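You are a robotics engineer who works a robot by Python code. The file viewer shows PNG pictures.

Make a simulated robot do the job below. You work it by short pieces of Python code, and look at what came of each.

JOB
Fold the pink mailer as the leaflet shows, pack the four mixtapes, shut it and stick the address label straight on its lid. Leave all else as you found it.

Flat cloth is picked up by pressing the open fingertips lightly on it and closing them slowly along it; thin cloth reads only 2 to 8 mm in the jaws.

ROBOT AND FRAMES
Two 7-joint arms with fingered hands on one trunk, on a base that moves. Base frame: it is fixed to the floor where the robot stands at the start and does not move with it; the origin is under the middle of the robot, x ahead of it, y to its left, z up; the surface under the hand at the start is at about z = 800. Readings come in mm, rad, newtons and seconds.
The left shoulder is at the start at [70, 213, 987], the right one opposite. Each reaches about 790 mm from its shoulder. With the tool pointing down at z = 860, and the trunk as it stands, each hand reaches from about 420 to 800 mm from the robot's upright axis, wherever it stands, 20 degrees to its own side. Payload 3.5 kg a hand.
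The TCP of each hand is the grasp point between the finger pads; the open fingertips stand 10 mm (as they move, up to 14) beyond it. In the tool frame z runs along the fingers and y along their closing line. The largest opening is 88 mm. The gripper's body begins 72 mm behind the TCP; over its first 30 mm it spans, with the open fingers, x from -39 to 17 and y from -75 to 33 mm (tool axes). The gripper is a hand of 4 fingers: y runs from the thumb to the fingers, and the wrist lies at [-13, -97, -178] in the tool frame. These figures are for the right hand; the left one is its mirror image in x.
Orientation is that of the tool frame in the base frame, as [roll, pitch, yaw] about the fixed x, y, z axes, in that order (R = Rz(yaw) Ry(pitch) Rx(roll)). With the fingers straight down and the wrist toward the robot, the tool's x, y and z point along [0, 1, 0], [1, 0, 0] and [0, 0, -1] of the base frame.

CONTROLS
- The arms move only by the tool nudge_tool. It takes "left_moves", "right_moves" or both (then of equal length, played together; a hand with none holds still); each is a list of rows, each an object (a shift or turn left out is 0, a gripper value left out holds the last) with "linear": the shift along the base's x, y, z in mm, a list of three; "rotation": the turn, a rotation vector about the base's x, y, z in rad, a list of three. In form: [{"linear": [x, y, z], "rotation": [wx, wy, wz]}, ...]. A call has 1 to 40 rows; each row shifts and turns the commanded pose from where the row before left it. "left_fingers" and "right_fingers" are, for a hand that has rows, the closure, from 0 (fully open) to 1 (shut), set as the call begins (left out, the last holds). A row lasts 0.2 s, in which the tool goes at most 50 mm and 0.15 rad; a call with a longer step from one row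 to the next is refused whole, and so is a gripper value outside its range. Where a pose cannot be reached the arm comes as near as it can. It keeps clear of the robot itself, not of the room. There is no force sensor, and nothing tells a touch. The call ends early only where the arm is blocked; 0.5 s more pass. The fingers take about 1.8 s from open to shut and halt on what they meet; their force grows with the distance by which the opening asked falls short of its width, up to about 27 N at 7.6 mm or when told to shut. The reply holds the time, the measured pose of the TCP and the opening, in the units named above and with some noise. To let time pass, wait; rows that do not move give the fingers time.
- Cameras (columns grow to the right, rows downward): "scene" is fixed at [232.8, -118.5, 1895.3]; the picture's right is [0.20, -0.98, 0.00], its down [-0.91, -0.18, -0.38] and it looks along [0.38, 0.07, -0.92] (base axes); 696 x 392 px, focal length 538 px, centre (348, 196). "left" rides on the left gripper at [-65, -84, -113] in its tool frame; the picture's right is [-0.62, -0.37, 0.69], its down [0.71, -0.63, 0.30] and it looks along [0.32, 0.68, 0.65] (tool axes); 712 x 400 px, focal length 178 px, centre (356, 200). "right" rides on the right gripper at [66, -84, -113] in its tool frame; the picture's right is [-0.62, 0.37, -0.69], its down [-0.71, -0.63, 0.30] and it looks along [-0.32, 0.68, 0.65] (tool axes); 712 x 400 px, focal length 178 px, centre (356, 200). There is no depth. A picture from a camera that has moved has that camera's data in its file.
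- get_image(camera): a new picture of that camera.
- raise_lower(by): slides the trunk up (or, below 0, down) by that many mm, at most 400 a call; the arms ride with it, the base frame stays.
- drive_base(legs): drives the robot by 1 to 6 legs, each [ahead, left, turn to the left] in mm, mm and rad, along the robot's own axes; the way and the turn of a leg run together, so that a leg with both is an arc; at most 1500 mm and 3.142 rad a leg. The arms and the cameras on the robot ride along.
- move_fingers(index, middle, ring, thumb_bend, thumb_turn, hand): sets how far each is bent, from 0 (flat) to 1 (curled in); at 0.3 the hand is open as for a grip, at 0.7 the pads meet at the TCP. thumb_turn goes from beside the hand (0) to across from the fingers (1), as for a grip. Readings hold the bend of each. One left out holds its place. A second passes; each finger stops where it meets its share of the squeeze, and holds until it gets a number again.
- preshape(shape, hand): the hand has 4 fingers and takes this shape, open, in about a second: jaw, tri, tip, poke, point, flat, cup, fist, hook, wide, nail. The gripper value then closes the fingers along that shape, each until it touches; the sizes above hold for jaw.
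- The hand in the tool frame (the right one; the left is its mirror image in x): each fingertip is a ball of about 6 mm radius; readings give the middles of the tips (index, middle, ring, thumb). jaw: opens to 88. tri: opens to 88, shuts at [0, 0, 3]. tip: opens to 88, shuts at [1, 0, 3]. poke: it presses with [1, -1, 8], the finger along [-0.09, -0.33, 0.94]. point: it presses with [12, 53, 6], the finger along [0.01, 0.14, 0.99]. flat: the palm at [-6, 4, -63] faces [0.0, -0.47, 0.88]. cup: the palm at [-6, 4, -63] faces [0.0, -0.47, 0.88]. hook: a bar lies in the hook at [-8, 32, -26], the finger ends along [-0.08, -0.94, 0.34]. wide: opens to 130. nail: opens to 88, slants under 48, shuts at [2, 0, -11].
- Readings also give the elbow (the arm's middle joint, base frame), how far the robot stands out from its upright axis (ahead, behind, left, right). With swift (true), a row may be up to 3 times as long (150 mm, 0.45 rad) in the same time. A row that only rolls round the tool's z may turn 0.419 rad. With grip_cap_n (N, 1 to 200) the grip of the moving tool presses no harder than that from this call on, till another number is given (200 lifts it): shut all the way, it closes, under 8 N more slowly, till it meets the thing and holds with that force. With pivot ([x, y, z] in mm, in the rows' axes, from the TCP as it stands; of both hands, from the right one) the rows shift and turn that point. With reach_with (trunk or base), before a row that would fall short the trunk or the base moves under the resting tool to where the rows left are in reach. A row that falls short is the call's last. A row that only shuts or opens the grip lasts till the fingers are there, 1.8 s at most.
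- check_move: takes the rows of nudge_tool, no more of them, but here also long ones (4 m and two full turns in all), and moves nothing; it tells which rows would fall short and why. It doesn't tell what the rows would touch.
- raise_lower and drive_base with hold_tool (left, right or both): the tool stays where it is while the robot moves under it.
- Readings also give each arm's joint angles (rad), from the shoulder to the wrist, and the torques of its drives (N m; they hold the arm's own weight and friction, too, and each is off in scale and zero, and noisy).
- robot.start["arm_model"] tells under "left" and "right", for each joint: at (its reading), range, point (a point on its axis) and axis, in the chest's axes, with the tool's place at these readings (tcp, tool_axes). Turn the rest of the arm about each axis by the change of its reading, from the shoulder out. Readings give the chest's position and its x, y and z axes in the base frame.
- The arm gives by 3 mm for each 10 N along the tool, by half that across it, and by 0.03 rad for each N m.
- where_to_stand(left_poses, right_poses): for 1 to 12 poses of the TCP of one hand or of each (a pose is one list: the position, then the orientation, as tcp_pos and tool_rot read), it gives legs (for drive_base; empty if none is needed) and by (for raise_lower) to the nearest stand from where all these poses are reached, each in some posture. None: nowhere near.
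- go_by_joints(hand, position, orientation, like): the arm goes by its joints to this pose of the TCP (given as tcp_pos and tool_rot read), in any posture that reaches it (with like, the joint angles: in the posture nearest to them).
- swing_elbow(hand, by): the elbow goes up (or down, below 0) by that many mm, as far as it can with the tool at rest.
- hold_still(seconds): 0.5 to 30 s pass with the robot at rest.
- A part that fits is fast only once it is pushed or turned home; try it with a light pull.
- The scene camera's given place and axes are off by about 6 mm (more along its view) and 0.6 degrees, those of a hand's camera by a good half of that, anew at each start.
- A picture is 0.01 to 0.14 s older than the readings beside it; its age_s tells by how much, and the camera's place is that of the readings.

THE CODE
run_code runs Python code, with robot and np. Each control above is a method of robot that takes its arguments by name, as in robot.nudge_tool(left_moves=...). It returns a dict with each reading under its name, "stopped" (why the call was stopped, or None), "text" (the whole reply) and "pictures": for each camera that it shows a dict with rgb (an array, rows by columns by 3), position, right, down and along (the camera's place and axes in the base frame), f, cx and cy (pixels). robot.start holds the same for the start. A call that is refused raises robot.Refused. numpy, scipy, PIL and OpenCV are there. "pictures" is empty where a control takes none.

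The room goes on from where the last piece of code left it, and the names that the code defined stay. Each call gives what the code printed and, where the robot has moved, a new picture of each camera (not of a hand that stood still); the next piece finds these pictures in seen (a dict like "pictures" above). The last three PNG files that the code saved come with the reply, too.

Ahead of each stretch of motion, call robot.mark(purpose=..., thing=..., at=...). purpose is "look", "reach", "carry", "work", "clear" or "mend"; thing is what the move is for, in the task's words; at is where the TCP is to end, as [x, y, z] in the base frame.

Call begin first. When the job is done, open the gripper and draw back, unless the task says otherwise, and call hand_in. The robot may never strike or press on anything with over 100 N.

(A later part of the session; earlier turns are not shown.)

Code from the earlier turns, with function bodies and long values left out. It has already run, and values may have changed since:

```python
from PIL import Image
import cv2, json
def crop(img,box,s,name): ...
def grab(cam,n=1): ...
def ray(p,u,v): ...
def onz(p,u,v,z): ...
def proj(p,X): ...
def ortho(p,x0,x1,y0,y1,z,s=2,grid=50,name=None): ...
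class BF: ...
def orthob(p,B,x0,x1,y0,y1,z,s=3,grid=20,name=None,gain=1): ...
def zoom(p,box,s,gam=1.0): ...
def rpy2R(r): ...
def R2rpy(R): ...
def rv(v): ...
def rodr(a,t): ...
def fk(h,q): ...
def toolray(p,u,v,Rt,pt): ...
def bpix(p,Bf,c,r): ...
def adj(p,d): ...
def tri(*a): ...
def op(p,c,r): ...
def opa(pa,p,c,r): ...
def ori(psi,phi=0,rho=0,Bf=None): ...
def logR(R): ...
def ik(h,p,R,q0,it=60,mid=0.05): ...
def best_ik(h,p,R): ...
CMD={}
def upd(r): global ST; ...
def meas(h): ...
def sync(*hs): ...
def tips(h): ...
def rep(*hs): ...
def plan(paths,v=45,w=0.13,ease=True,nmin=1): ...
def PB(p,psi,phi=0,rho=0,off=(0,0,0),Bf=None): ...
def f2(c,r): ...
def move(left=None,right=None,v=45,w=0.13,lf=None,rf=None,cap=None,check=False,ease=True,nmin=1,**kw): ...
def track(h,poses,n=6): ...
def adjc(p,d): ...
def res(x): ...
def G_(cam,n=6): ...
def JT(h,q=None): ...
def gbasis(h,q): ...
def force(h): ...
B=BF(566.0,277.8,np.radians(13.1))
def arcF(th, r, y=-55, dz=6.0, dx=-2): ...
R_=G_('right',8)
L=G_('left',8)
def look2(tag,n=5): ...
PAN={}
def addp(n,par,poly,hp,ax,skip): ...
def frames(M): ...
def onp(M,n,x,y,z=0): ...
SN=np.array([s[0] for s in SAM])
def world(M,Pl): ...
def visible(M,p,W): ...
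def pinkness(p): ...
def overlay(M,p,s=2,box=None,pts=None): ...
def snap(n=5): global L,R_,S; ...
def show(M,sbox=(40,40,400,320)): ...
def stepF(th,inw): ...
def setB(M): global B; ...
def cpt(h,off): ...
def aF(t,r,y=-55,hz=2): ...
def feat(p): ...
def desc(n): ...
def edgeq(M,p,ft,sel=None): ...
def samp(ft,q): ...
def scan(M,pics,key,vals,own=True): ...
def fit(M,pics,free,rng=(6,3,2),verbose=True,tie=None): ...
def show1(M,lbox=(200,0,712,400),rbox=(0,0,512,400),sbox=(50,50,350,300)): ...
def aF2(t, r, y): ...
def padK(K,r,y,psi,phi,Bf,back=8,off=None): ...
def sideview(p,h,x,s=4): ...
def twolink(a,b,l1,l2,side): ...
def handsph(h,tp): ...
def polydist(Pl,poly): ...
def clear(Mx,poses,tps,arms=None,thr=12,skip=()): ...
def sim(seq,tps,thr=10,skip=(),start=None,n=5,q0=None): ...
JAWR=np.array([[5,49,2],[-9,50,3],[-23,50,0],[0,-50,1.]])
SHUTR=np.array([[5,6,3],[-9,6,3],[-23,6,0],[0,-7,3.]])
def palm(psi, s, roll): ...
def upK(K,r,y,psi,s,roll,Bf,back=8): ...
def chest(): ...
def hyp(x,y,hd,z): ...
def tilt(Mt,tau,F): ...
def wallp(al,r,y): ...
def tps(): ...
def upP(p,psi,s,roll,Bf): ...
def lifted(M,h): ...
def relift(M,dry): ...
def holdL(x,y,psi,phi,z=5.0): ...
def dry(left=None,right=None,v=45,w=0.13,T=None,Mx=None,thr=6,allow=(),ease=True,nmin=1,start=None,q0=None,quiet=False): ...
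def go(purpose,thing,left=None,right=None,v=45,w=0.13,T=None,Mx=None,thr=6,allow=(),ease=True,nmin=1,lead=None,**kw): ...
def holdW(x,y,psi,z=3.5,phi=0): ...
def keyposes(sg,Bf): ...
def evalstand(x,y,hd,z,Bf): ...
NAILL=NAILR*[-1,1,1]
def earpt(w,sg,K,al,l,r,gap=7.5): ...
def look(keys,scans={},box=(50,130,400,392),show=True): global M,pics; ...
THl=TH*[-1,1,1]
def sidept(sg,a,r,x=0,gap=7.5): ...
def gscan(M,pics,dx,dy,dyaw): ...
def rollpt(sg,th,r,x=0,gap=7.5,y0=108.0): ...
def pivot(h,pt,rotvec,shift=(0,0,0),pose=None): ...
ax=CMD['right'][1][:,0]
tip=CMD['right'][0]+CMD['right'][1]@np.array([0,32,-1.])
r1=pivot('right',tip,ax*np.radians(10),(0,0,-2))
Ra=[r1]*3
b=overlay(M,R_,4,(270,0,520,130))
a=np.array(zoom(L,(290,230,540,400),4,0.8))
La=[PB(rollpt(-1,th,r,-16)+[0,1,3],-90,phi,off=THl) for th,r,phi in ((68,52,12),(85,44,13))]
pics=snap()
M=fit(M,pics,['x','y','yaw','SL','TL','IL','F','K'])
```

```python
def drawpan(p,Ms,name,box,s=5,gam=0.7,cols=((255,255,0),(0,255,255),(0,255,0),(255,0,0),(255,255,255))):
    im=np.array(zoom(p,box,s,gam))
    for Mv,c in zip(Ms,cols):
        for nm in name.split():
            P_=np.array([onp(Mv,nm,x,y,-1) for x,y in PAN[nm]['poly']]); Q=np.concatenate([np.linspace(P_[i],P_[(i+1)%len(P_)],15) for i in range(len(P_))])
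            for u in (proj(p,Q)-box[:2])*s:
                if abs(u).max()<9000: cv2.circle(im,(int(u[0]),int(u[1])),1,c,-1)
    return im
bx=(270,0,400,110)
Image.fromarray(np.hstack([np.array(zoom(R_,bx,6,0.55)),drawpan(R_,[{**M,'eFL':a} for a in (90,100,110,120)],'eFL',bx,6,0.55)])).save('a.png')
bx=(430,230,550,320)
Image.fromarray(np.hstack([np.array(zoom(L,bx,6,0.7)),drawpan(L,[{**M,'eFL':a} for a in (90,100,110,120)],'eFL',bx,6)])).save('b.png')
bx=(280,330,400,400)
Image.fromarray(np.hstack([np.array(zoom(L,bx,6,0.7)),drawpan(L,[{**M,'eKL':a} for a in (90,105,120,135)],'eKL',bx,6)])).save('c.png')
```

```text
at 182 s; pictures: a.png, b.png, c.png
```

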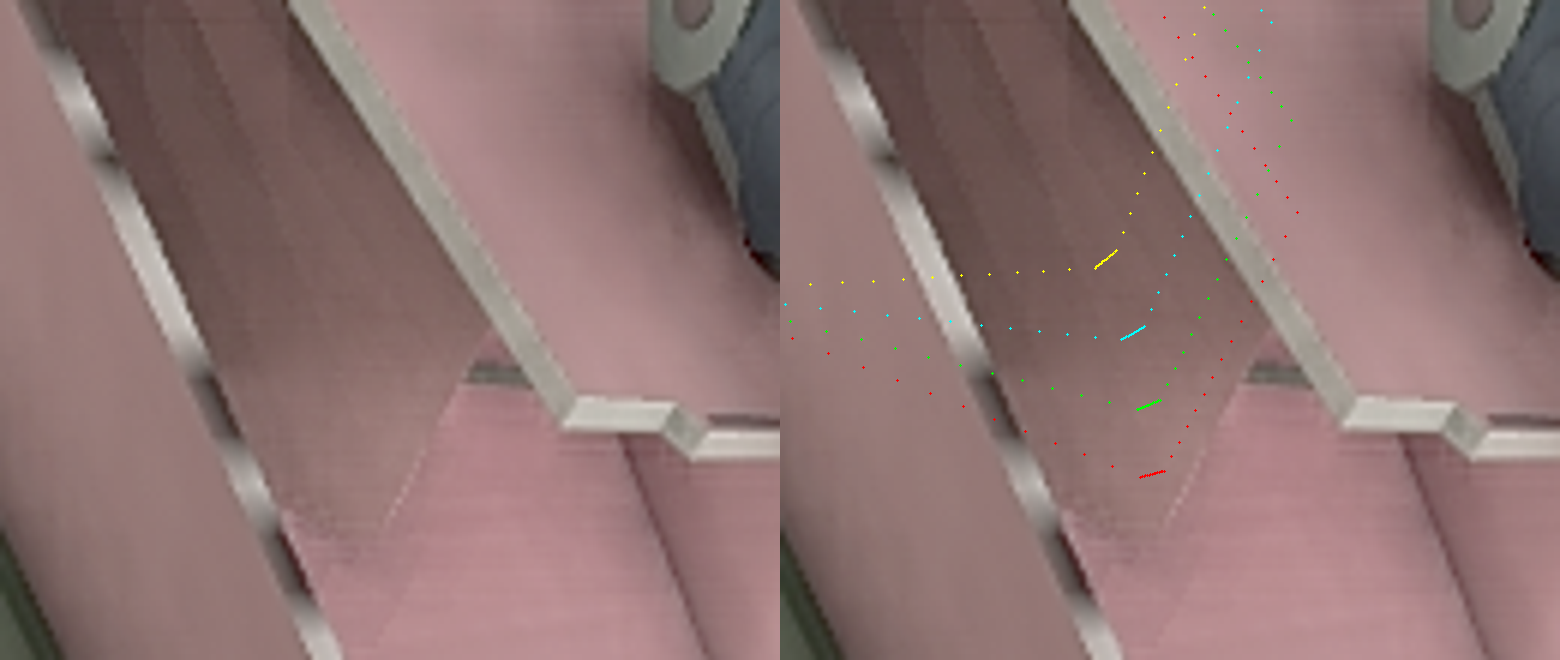

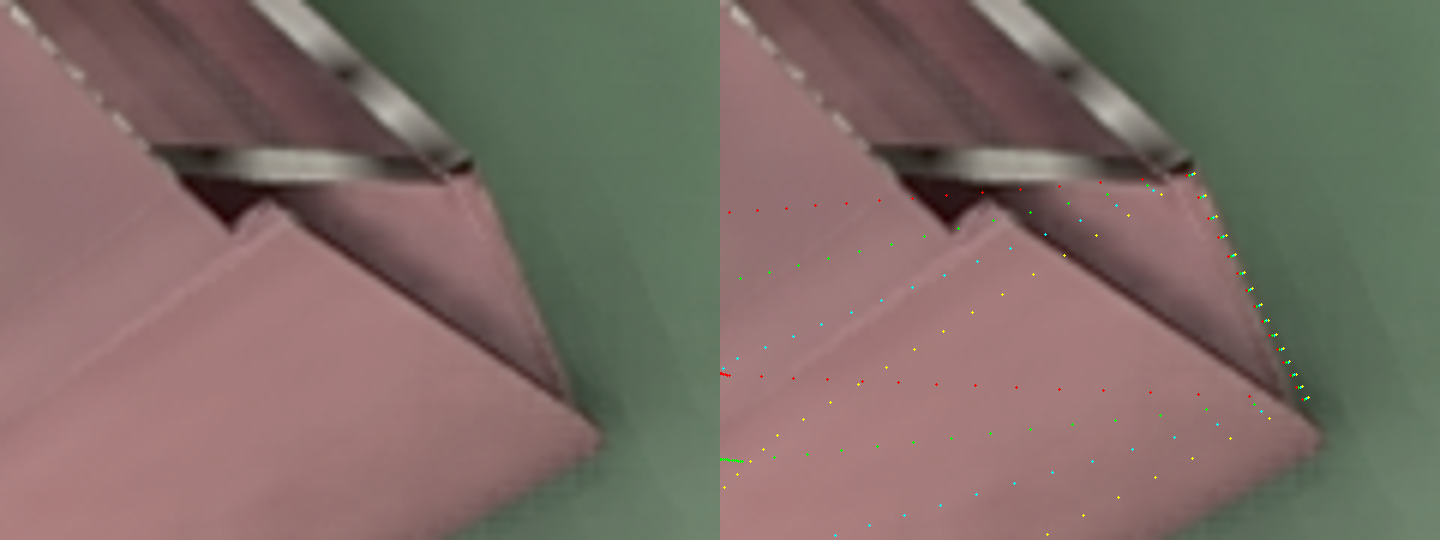

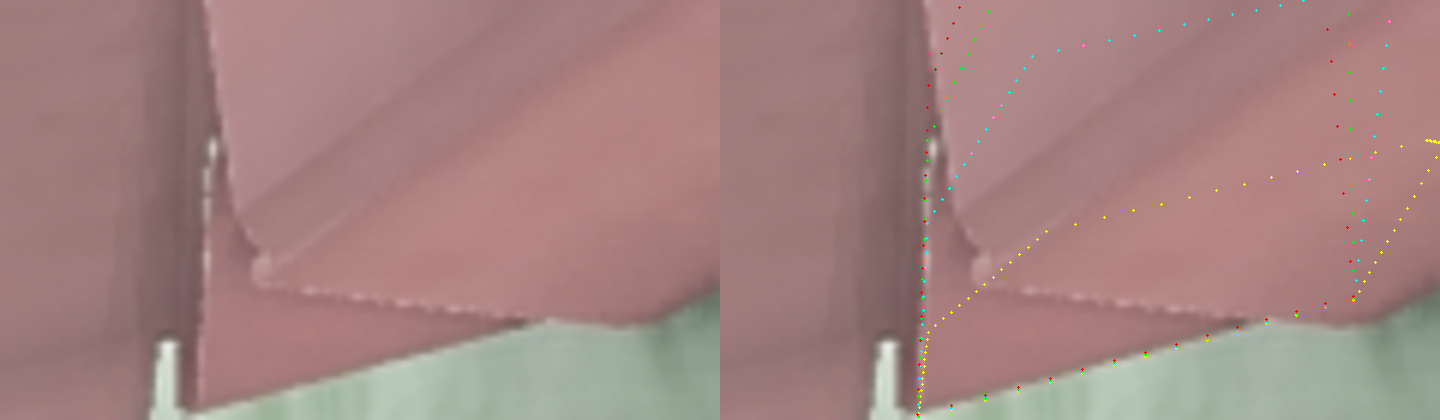

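```python
M['eFL']=128; M['eKL']=110; M['TL']=35; M['IL']=49
pl,Rl=CMD['left']; pr,Rr=CMD['right']
go('clear','pink mailer, front wall',[(pl+B.R@[0,4,5],Rl),(pl+B.R@[0,6,5],Rl)],[(pr,Rr),pivot('right',pr+Rr@np.array([0,30,-1.]),Rr[:,0]*np.radians(-8),B.R@[-6,0,22])],v=[6,14],w=0.1)
pics=snap(); M=scan(M,pics,'F',np.arange(60,96,1.)); M=fit(M,pics,['x','y','yaw','SL','TL','IL','F','K']); setB(M); rep(); print(force('left'))
bx=(430,230,550,320)
Image.fromarray(np.hstack([np.array(zoom(L,bx,6,0.7)),drawpan(L,[{**M,'eFL':a} for a in (90,100,110,120)],'eFL',bx,6)])).save('b.png')
```

```text
3 rows; margins {'left': (0.81, 1), 'right': (0.37, 3)} end q {'l': [2.0, 0.4, 0.8, 1.4, 0.0, -0.8, -1.6], 'r': [2.4, 0.1, 0.6, 2.1, 0.5, 0.2, -0.0]} 
  BAD {} 
  near {'r.idx/base': (-4, 1), 'r.mid/F': (-2, 3), 'r.thumb/F': (-1, 1)}
3 rows; every row is in reach
fit {'x': '498.9±0.1', 'y': '173.7±0.1', 'yaw': '5.3±0.0', 'SL': '92.4±0.2', 'TL': '61.4±2.8', 'IL': '15.5±3.0', 'F': '75.0±0.1', 'K': '56.2±0.0'} n [258, 151, 287] med 0.44
left tcp [-14.3  42.3  86.3] err [ 0.2 -5.   1.8] rot [ 0.    -0.006 -0.003] gap 34.3 bend [0.66, 0.93, 0.95, 0.39, 1.0]
   tips [[-15.5, 24.8, 100.4], [-7.9, 54.1, 124.8], [6.8, 58.8, 130.7], [-15.7, 68.3, 91.7]] 
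   tool [[-1.1, 20.2, -9.8], [6.6, -2.9, -40.1], [21.3, -6.2, -46.9], [-1.4, -24.1, -11.1]] 
   q [2.025, 0.415, 0.81, 1.438, 0.016, -0.801, -1.578] tq [10.46, -1.52, 1.83, -1.92, -0.02, 0.14, -0.02]
right tcp [-82.3 -54.5  25.5] err [-0.2 -1.4 -3.2] rot [-0.005 -0.003 -0.004] gap 66.0 bend [0.56, 0.96, 0.98, 0.5, 1.0]
   tips [[-58.4, -46.9, 24.4], [-77.9, -61.3, 69.4], [-74.5, -73.8, 75.2], [-107.0, -62.6, 28.0]] 
   tool [[-0.6, 25.0, -1.9], [-8.1, -3.4, -43.8], [-21.1, -4.9, -49.3], [0.4, -26.1, 0.7]] 
   q [2.512, -0.04, 0.433, 2.157, 0.265, 0.15, 0.042] tq [10.51, 1.8, 1.11, -3.24, 0.03, 0.25, -0.06]
(array([-0.9,  1. ,  8.3]), array([-4.22, -0.65, -2.45,  0.56,  0.89,  0.18, -0.07]))
at 183 s; pictures: scene, right, left, b.png
```

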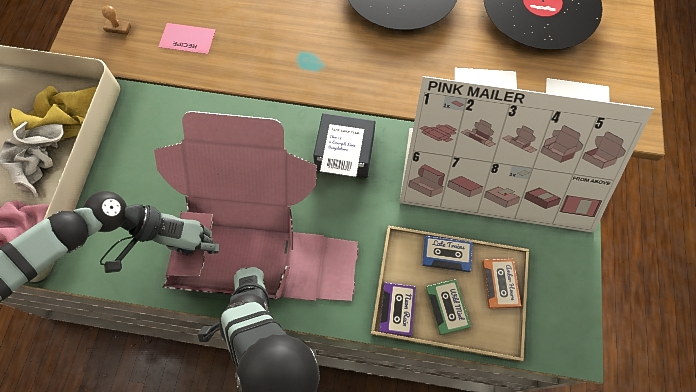

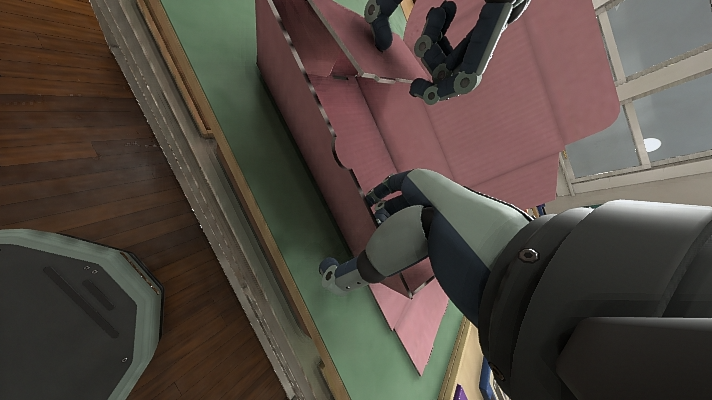

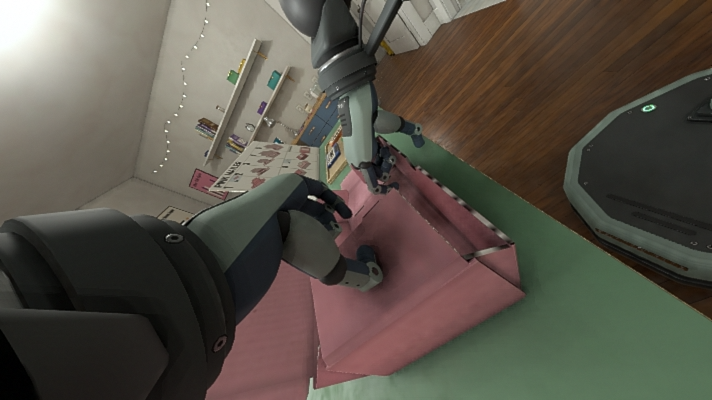

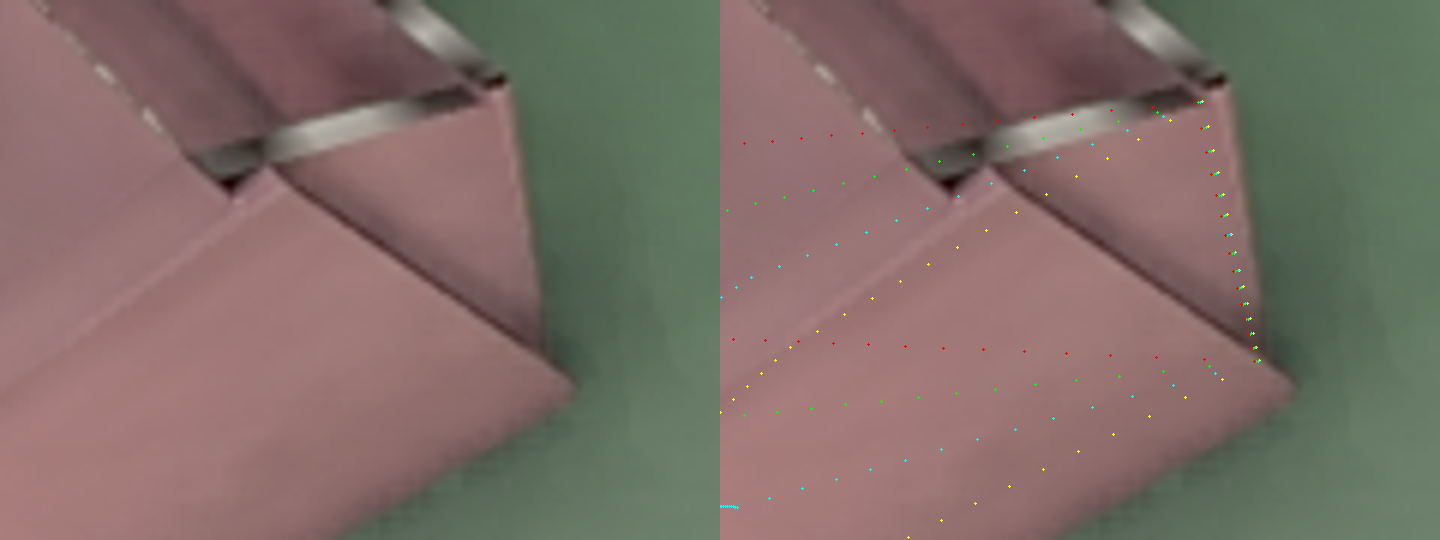

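```python
M['eFL']=108; M['TL']=38; M['IL']=39
pr,Rr=CMD['right']
Ra=[(pr+B.R@[2,0,72],Rr),PB((-15,-95,112),55,0),PB((40,-114,104),84,0)]
go('reach','pink mailer, back right ear',None,Ra,v=[35,45,45])
upd(robot.preshape(shape='jaw',hand='right'))
pics=snap(); M=scan(M,pics,'F',np.arange(55,96,1.)); M=fit(M,pics,['x','y','yaw','SL','F','K','eKR','eFR']); setB(M); show1(M,sbox=(50,110,400,372))
def Kturn(pose,dK):
    return pivot('right',B.w((68.5,0,1)),B.R@np.array([0,-1.,0])*np.radians(dK),pose=pose)
g=PB(earpt(1,1,M['K'],90,50,30,0)+[0,-2,0],86,0); g=pivot('right',g[0],B.R@np.array([0,1.,0])*np.radians(10),pose=g); print(B.l(g[0]))
sim([(M,{'right':g})],{'right':JAWR},thr=10)
sim([({**M,'eKR':90,'K':M['K']+d},{'right':Kturn(g,d),'left':CMD['left']}) for d in (0,12,24,34)],{**tps(),'right':SHUTR},thr=10);
```

```text
13 rows; margins {'right': (0.36, 3)} end q {'r': [2.2, 0.5, 0.7, 1.4, 0.3, -0.8, -1.6]} 
  BAD {} 
  near {}
13 rows; every row is in reach
fit {'x': '499.5±0.1', 'y': '176.3±0.1', 'yaw': '5.4±0.0', 'SL': '94.6±0.1', 'F': '73.5±0.2', 'K': '57.0±0.1', 'eKR': '73.7±0.2', 'eFR': '77.0±0.3'} n [216, 205, 296] med 0.52
[  42.92289643 -110.8          53.40049401]
0  r m=0.72 [2.0, 0.3, 0.4, 1.1, -0.4, -1.0, -1.1] 
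       {}
0  r m=0.72 [2.0, 0.3, 0.4, 1.1, -0.4, -1.0, -1.1] l m=0.82 [2.0, 0.4, 0.8, 1.4, -0.0, -0.8, -1.6] 
       {'r.rng/eKR': -4, 'r.mid/eKR': -3, 'r.idx/eKR': -2, 'r.thumb/eKR': 0, 'l.thumb/IL': 0, 'l.idx/IL': 5}
1  r m=0.71 [2.2, 0.3, 0.2, 1.4, -0.4, -0.7, -1.3] l m=0.82 [2.0, 0.4, 0.8, 1.4, -0.0, -0.8, -1.6] 
       {'r.rng/eKR': -4, 'r.mid/eKR': -3, 'r.idx/eKR': -2, 'r.thumb/eKR': 0, 'l.thumb/IL': 0, 'l.idx/IL': 5}
2  r m=0.68 [2.3, 0.3, 0.2, 1.7, -0.4, -0.4, -1.5] l m=0.82 [2.0, 0.4, 0.8, 1.4, -0.0, -0.8, -1.6] 
       {'r.rng/eKR': -4, 'r.mid/eKR': -3, 'r.idx/eKR': -2, 'r.thumb/eKR': 0, 'l.thumb/IL': 0, 'l.idx/IL': 5}
3  r m=0.66 [2.3, 0.3, 0.2, 1.8, -0.4, -0.1, -1.7] l m=0.81 [2.0, 0.4, 0.8, 1.4, -0.0, -0.8, -1.5] 
       {'r.rng/eKR': -4, 'r.mid/eKR': -3, 'r.idx/eKR': -2, 'r.thumb/eKR': 0, 'l.thumb/IL': 0, 'l.idx/IL': 5, 'r.thumb/eFR': 8}
at 187 s; pictures: scene, right, s.png, h.png
```

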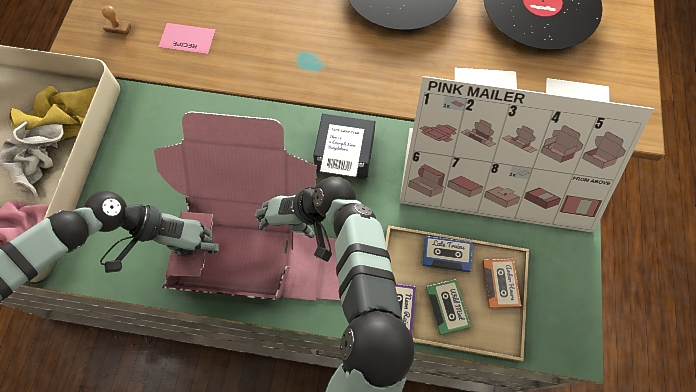

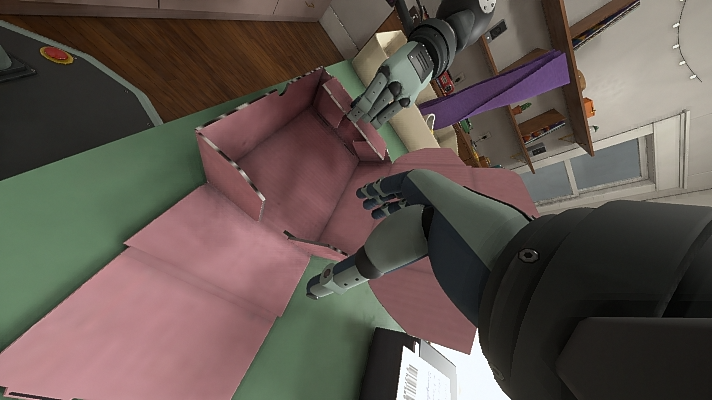

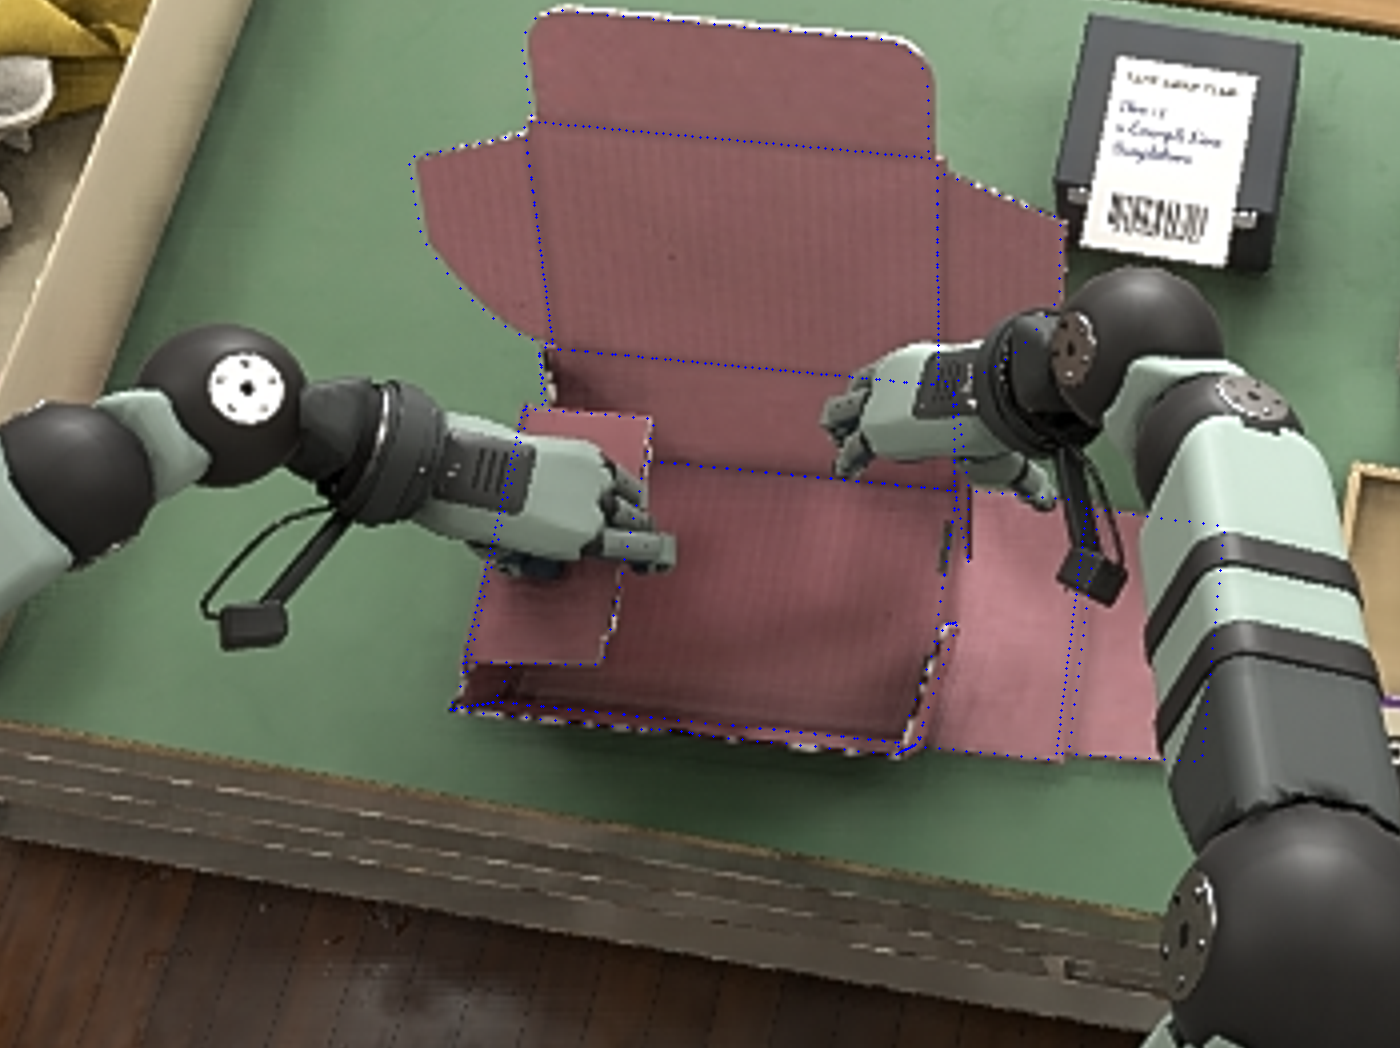

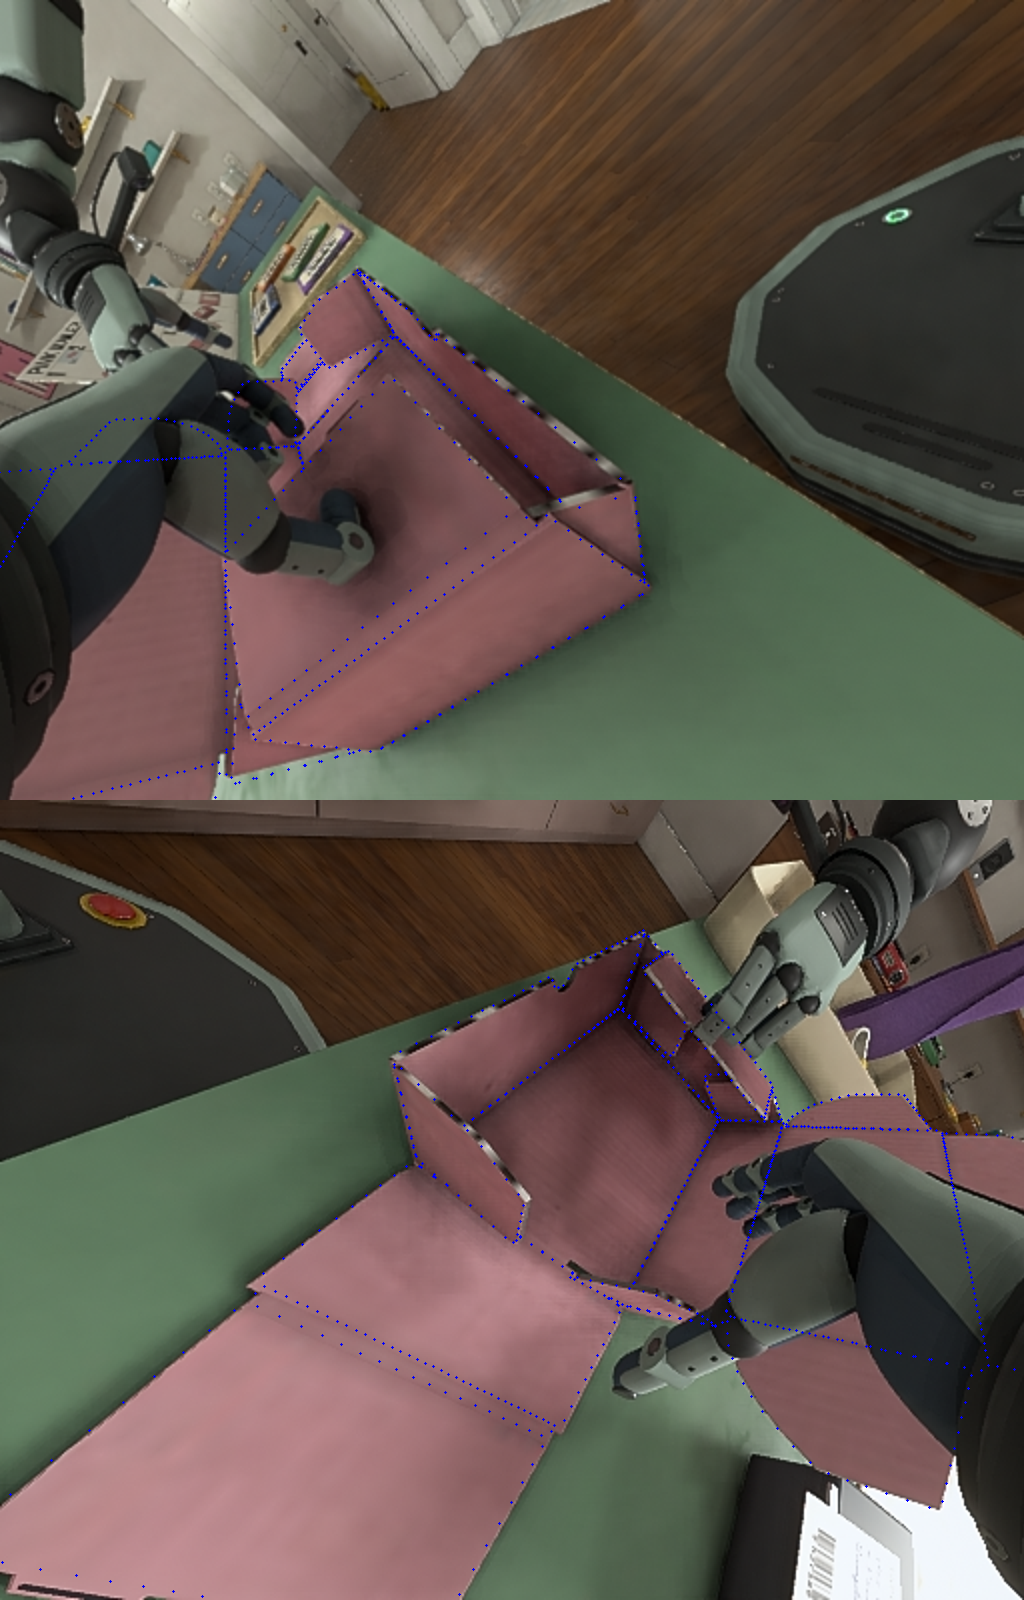

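```python
M['y']=174.0; M['SL']=93; M['K']=56.3; setB(M)
g=PB(earpt(1,1,M['K'],90,50,30,0)+[0,-3,0],86,0); g=pivot('right',g[0],B.R@np.array([0,1.,0])*np.radians(10),pose=g)
go('reach','pink mailer, back right ear',None,[g],v=14,rf=0.5,cap=6)
robot.mark(purpose='reach',thing='pink mailer, back right ear',at=g[0].tolist())
def grip(h,c,cap=None):
    a={h+'_moves':[{'linear':[0,0,0],'rotation':[0,0,0]}],h+'_fingers':c}
    if cap is not None: a['grip_cap_n']=cap
    r=upd(robot.nudge_tool(**a)); 
    if r.get('stopped'): print('STOPPED',r['stopped']); sync()
    return r
grip('right',1.0,6); rep('right')
go('work','pink mailer, back wall',None,[Kturn(g,d) for d in (11,22,32)],v=14,w=0.09,Mx=lambda t:{**M,'K':56+32*t,'eKR':90})
pics=snap(); M['eKR']=90; M=scan(M,pics,'K',np.arange(55,96,1.),own=False); M=fit(M,pics,['x','y','yaw','SL','IL','F','K']); setB(M); show1(M,sbox=(50,110,400,372)); rep(); print(force('left'),force('right'))
```

```text
5 rows; margins {'right': (0.72, 1)} end q {'r': [2.0, 0.3, 0.4, 1.1, -0.4, -1.0, -1.2]} 
  BAD {} 
  near {}
5 rows; every row is in reach
right tcp [  45.4 -113.4   50. ] err [ 1.8 -1.6 -3.7] rot [0.001 0.001 0.002] gap 0.0 bend [0.7, 0.7, 0.69, 0.67, 1.0]
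   tips [[40.0, -111.6, 47.8], [54.4, -109.0, 45.9], [68.7, -108.1, 44.9], [44.4, -124.2, 47.2]] 
   tool [[5.0, 1.4, 3.1], [-9.3, 5.0, 2.5], [-23.4, 6.9, 1.0], [-0.2, -10.8, 2.9]] 
   q [2.023, 0.323, 0.349, 1.115, -0.372, -1.03, -1.15] tq [16.64, -0.99, 2.62, -4.47, -0.5, 0.16, -0.03]
7 rows; margins {'right': (0.65, 7)} end q {'r': [2.3, 0.3, 0.1, 1.8, -0.4, -0.2, -1.6]} 
  BAD {} 
  near {'r.idx/eKR': (-7, 1), 'r.mid/eKR': (-5, 1), 'r.rng/eKR': (-4, 1)}
7 rows; every row is in reach
fit {'x': '499.1±0.1', 'y': '176.3±0.1', 'yaw': '4.6±0.0', 'SL': '91.3±0.2', 'IL': '48.0±0.4', 'F': '72.6±0.2', 'K': '86.1±0.1'} n [236, 264, 308] med 0.60
left tcp [-14.6  43.4  83.9] err [ 1.  -1.2 -0.6] rot [ 0.    -0.002 -0.001] gap 39.1 bend [0.66, 0.93, 0.95, 0.38, 1.0]
   tips [[-15.5, 25.9, 98.0], [-8.2, 55.3, 122.3], [6.4, 60.2, 128.3], [-19.8, 75.7, 87.6]] 
   tool [[-1.1, 20.2, -9.8], [6.6, -2.9, -40.1], [21.3, -6.2, -46.9], [-4.8, -30.7, -10.9]] 
   q [2.023, 0.419, 0.806, 1.44, 0.016, -0.801, -1.581] tq [11.58, -2.6, 2.97, -1.35, -0.6, 0.04, 0.04]
right tcp [  24.1 -113.4   33.3] err [2.9 0.5 0.8] rot [-0.004 -0.006 -0.003] gap 0.1 bend [0.71, 0.71, 0.69, 0.67, 1.0]
   tips [[20.9, -111.2, 28.8], [33.9, -110.3, 33.3], [45.3, -108.2, 41.9], [24.8, -123.3, 31.3]] 
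   tool [[4.8, 2.0, 3.0], [-8.9, 3.7, 3.7], [-22.5, 6.5, 0.1], [-0.5, -9.9, 2.1]] 
   q [2.316, 0.318, 0.119, 1.805, -0.391, -0.161, -1.618] tq [11.37, -2.01, 1.17, -2.33, -0.07, -0.15, 0.03]
(array([-0.3,  3.5,  6.4]), array([-3.09, -1.71, -1.3 ,  1.11,  0.31,  0.09, -0.01])) (array([1.5, 1.7, 2.6]), array([-1.52, -0.12, -0.93,  0.7 ,  0.81, -0.52,  0.05]))
at 193 s; pictures: scene, right, s.png, h.png
```

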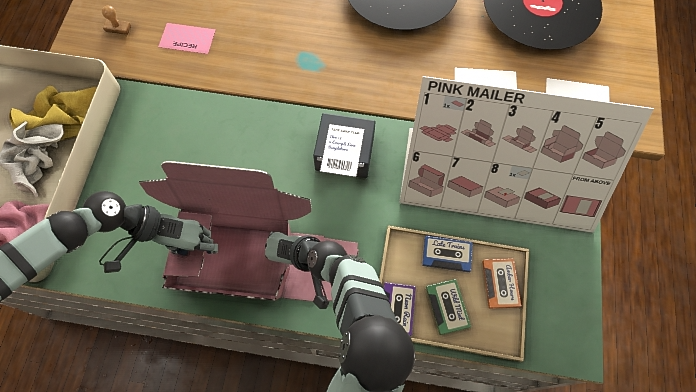

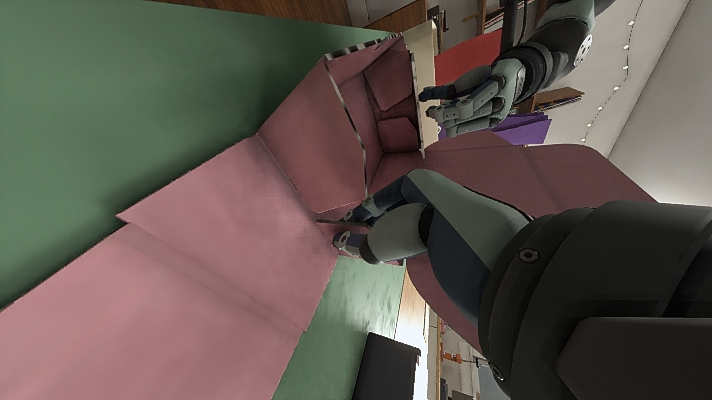

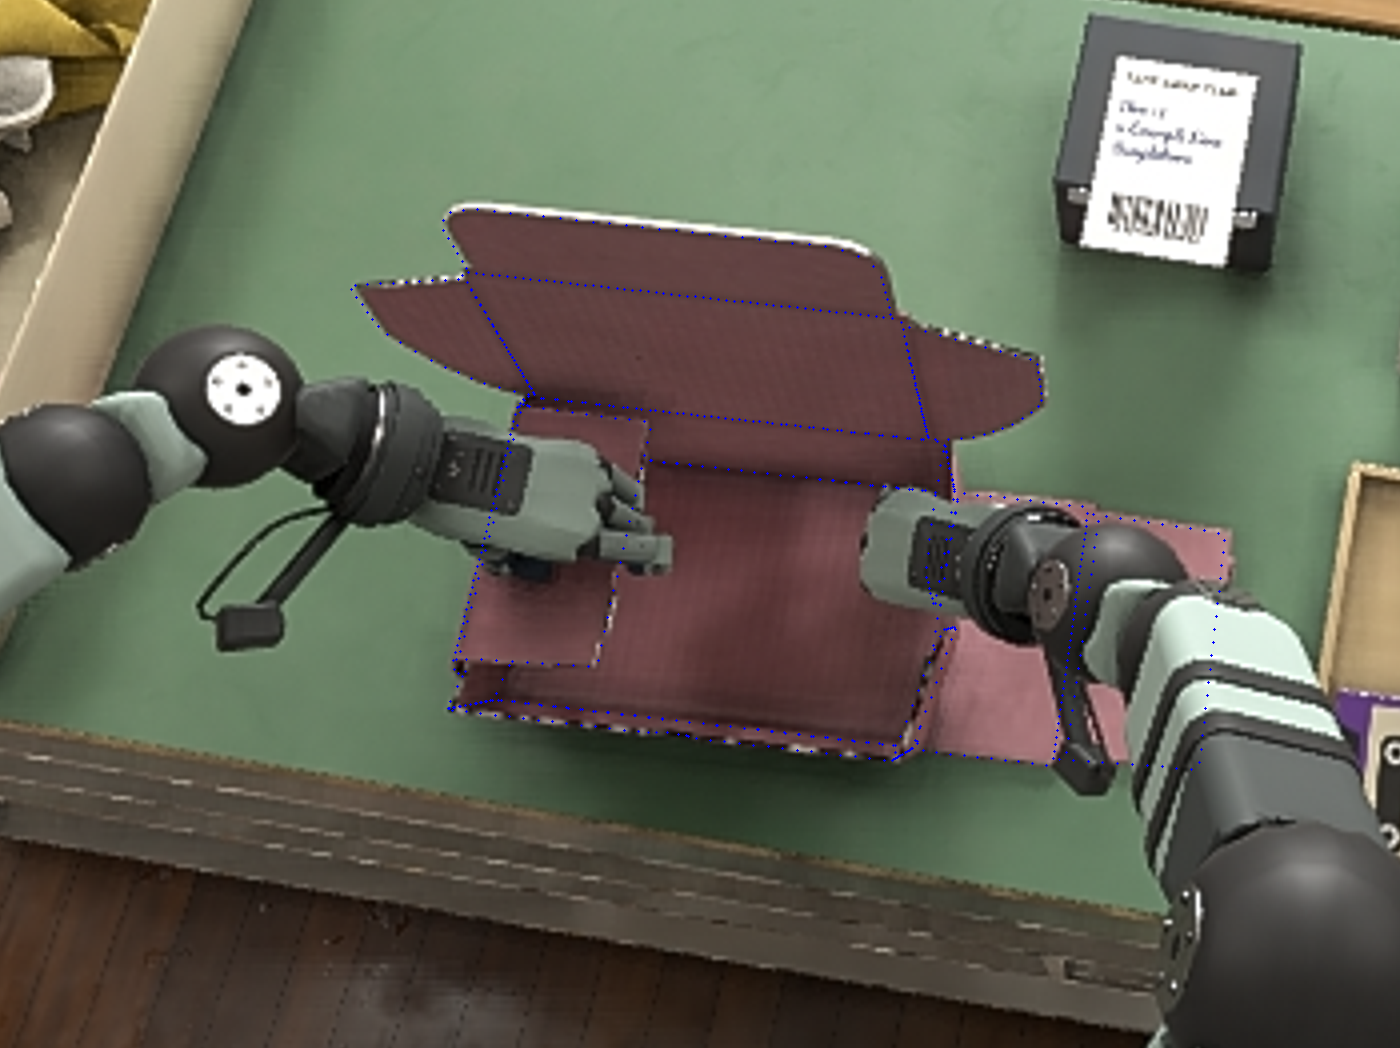

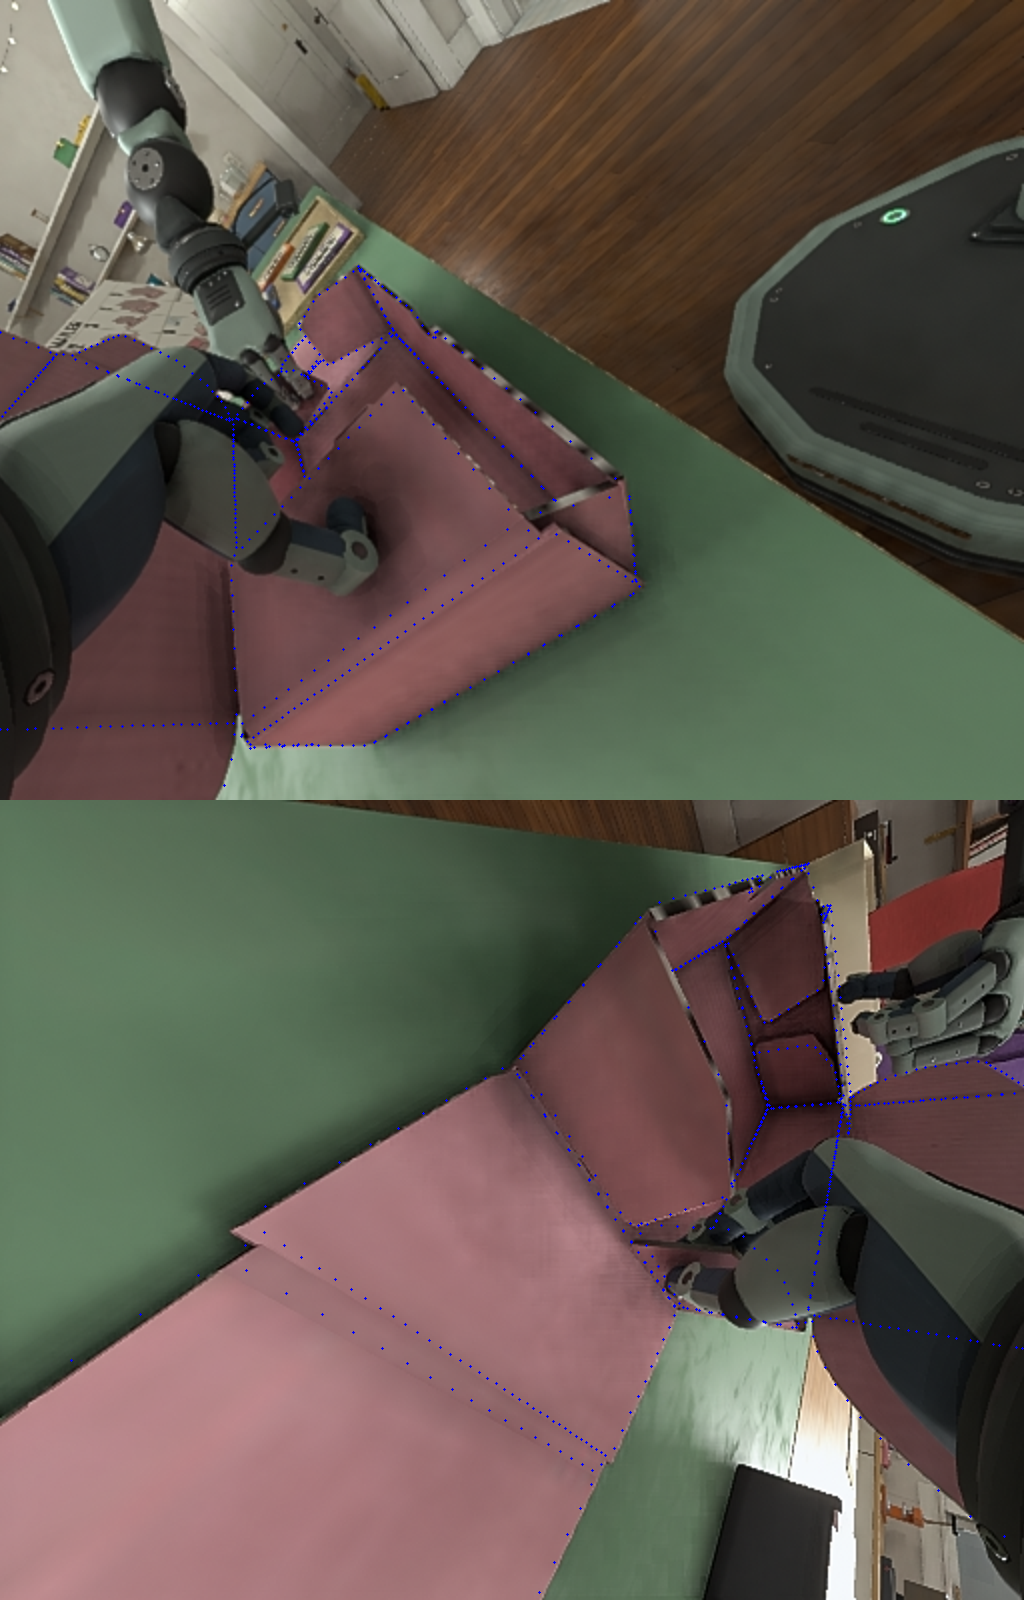

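```python
for k in ('eKL','eFL'): M=scan(M,pics[2:],k,np.arange(85,135,1.)); print(k,M[k])
print(cpt('left',THl),B.l(meas('left')[0]))
T9=np.array([0,-11,-11.]); I9=np.array([0,11,-11.])
La=[PB((-15,77,86),-90,13,off=T9),PB((-14,79,86),-90,0,off=T9),PB((-13,57,82.5),-90,-14,off=I9)]
for p in La: print(B.l(p[0]).round(1),B.l(p[0]+p[1]@T9).round(1),B.l(p[0]+p[1]@I9).round(1))
N9=np.array([I9,NAILL[1],NAILL[2],T9])
dry(La,None,v=[5,15,15],w=0.12,T={'left':N9}); move(left=La,v=[5,15,15],w=0.12,check=True)
bx=(370,20,450,170); Image.fromarray(np.hstack([np.array(zoom(R_,bx,6,0.6)),drawpan(R_,[M],'eFL eKL IL',bx,6,0.6)])).save('a.png')
```

```text
eKL 98.0
eFL 113.0
[-17.3873063   68.54922148  90.30631292] [-14.57601092  43.36192718  83.9       ]
[-15.   63.8  77.8] [-15.  77.  86.] [-15.   55.6  90.9]
[-14.  68.  75.] [-14.  79.  86.] [-14.  57.  86.]
[-13.   70.3  74.5] [-13.   78.3  87.8] [-13.   57.   82.5]
9 rows; margins {'left': (0.52, 9)} end q {'l': [2.2, 0.1, 0.6, 1.4, 0.2, -0.9, -1.6]} 
  BAD {} 
  near {'l.idx/IL': (-5, 9), 'l.thumb/IL': (-1, 4), 'l.mid/IL': (1, 9)}
9 rows; every row is in reach
at 195 s; pictures: scene, a.png
```

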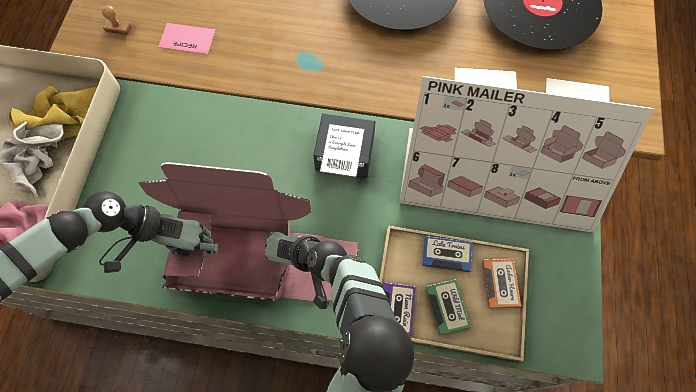

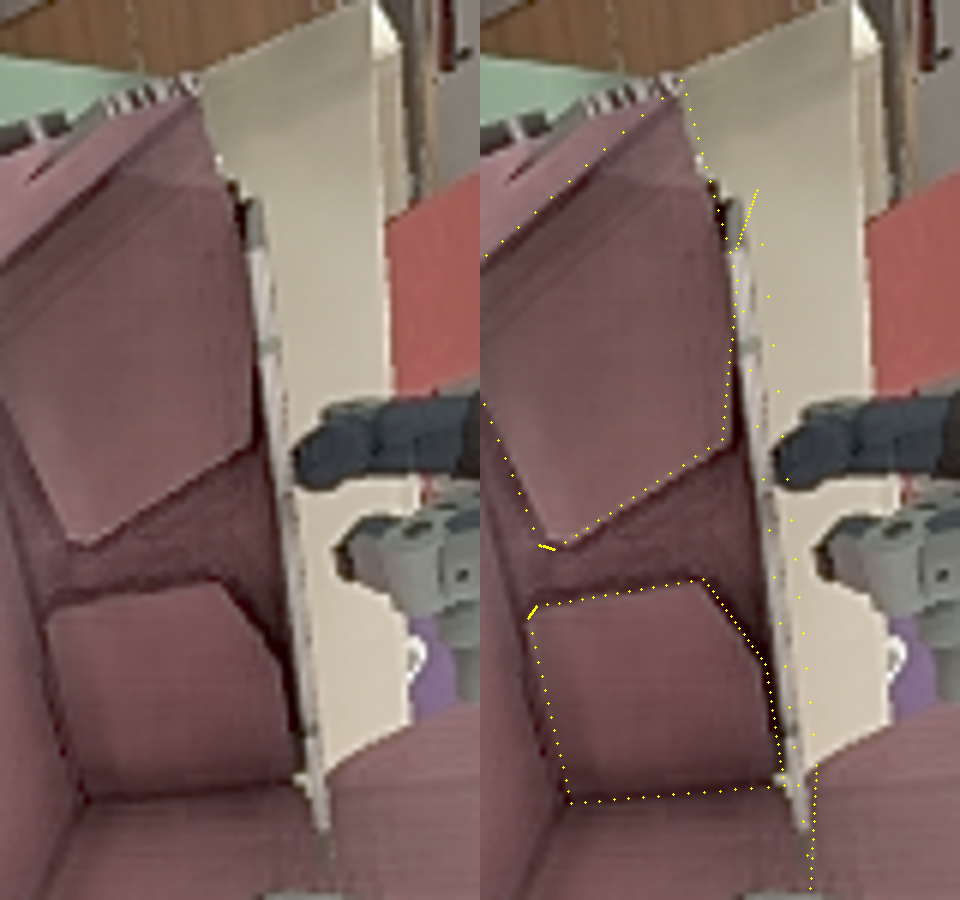

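```python
go('work','pink mailer, left inner wall',La,None,v=[6,15,15],w=0.12,T={'left':N9},lf=0.9,cap=200)
def lookL(keys=('SL','IL','F','K'),ears=True):
    global M,pics
    pics=snap(); th=M['TL']+M['IL']
    FT=[feat(p) for p in pics]; best=None
    for s in np.arange(M['SL']-12,M['SL']+7,2.):
        for t in np.arange(th-15,min(186,th+50),3.):
            Mv={**M,'SL':s,'TL':t/2,'IL':t/2}; sel=np.isin(SN,['SL','IL']); sc=0
            for p,ft in zip(pics,FT):
                vis,u,nn=edgeq(Mv,p,ft,sel); a=samp(ft,u[vis]-2*nn[vis]); b=samp(ft,u[vis]+2*nn[vis]); sc+=(np.minimum(np.linalg.norm(a-b,axis=1),0.8)*(a[:,0]>0.25)).sum()
            if best is None or sc>best[0]: best=(sc,Mv)
    M=fit(best[1],pics,list(keys)); print('TL',M['TL'])
lookL(); show1(M,sbox=(50,110,400,372)); rep('left'); print(force('left'))
bx=(370,20,450,170); Image.fromarray(np.hstack([np.array(zoom(R_,bx,6,0.6)),drawpan(R_,[M],'eFL eKL IL',bx,6,0.6)])).save('a.png')
```

```text
9 rows; margins {'left': (0.53, 9)} end q {'l': [2.2, 0.1, 0.6, 1.4, 0.2, -0.9, -1.6]} 
  BAD {} 
  near {'l.idx/IL': (-5, 9), 'l.thumb/IL': (-1, 4), 'l.mid/IL': (1, 9)}
9 rows; every row is in reach
fit {'SL': '93.3±0.2', 'IL': '47.0±0.3', 'F': '74.2±0.1', 'K': '87.4±0.0'} n [193, 186, 241] med 0.63
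TL 44.47810347052817
left tcp [-11.1  70.2  74.3] err [ 1.9 -0.2 -0.2] rot [-0.002  0.002 -0.005] gap 10.5 bend [0.72, 0.93, 0.95, 0.5, 1.0]
   tips [[-13.4, 55.5, 80.3], [-3.4, 65.1, 113.3], [9.2, 64.9, 121.1], [-13.7, 79.0, 88.6]] 
   tool [[-2.2, 12.8, -9.3], [7.7, -4.5, -39.1], [20.3, -6.2, -46.7], [-2.7, -12.0, -11.8]] 
   q [2.203, 0.117, 0.606, 1.368, 0.225, -0.864, -1.573] tq [11.52, 0.03, 1.54, -3.19, -0.19, 0.57, 0.0]
(array([-2.8,  0.9,  7.3]), array([-2.99, -0.62, -1.02,  0.49,  0.19,  0.63, -0.03]))
at 200 s; pictures: scene, left, s.png, h.png, a.png
```

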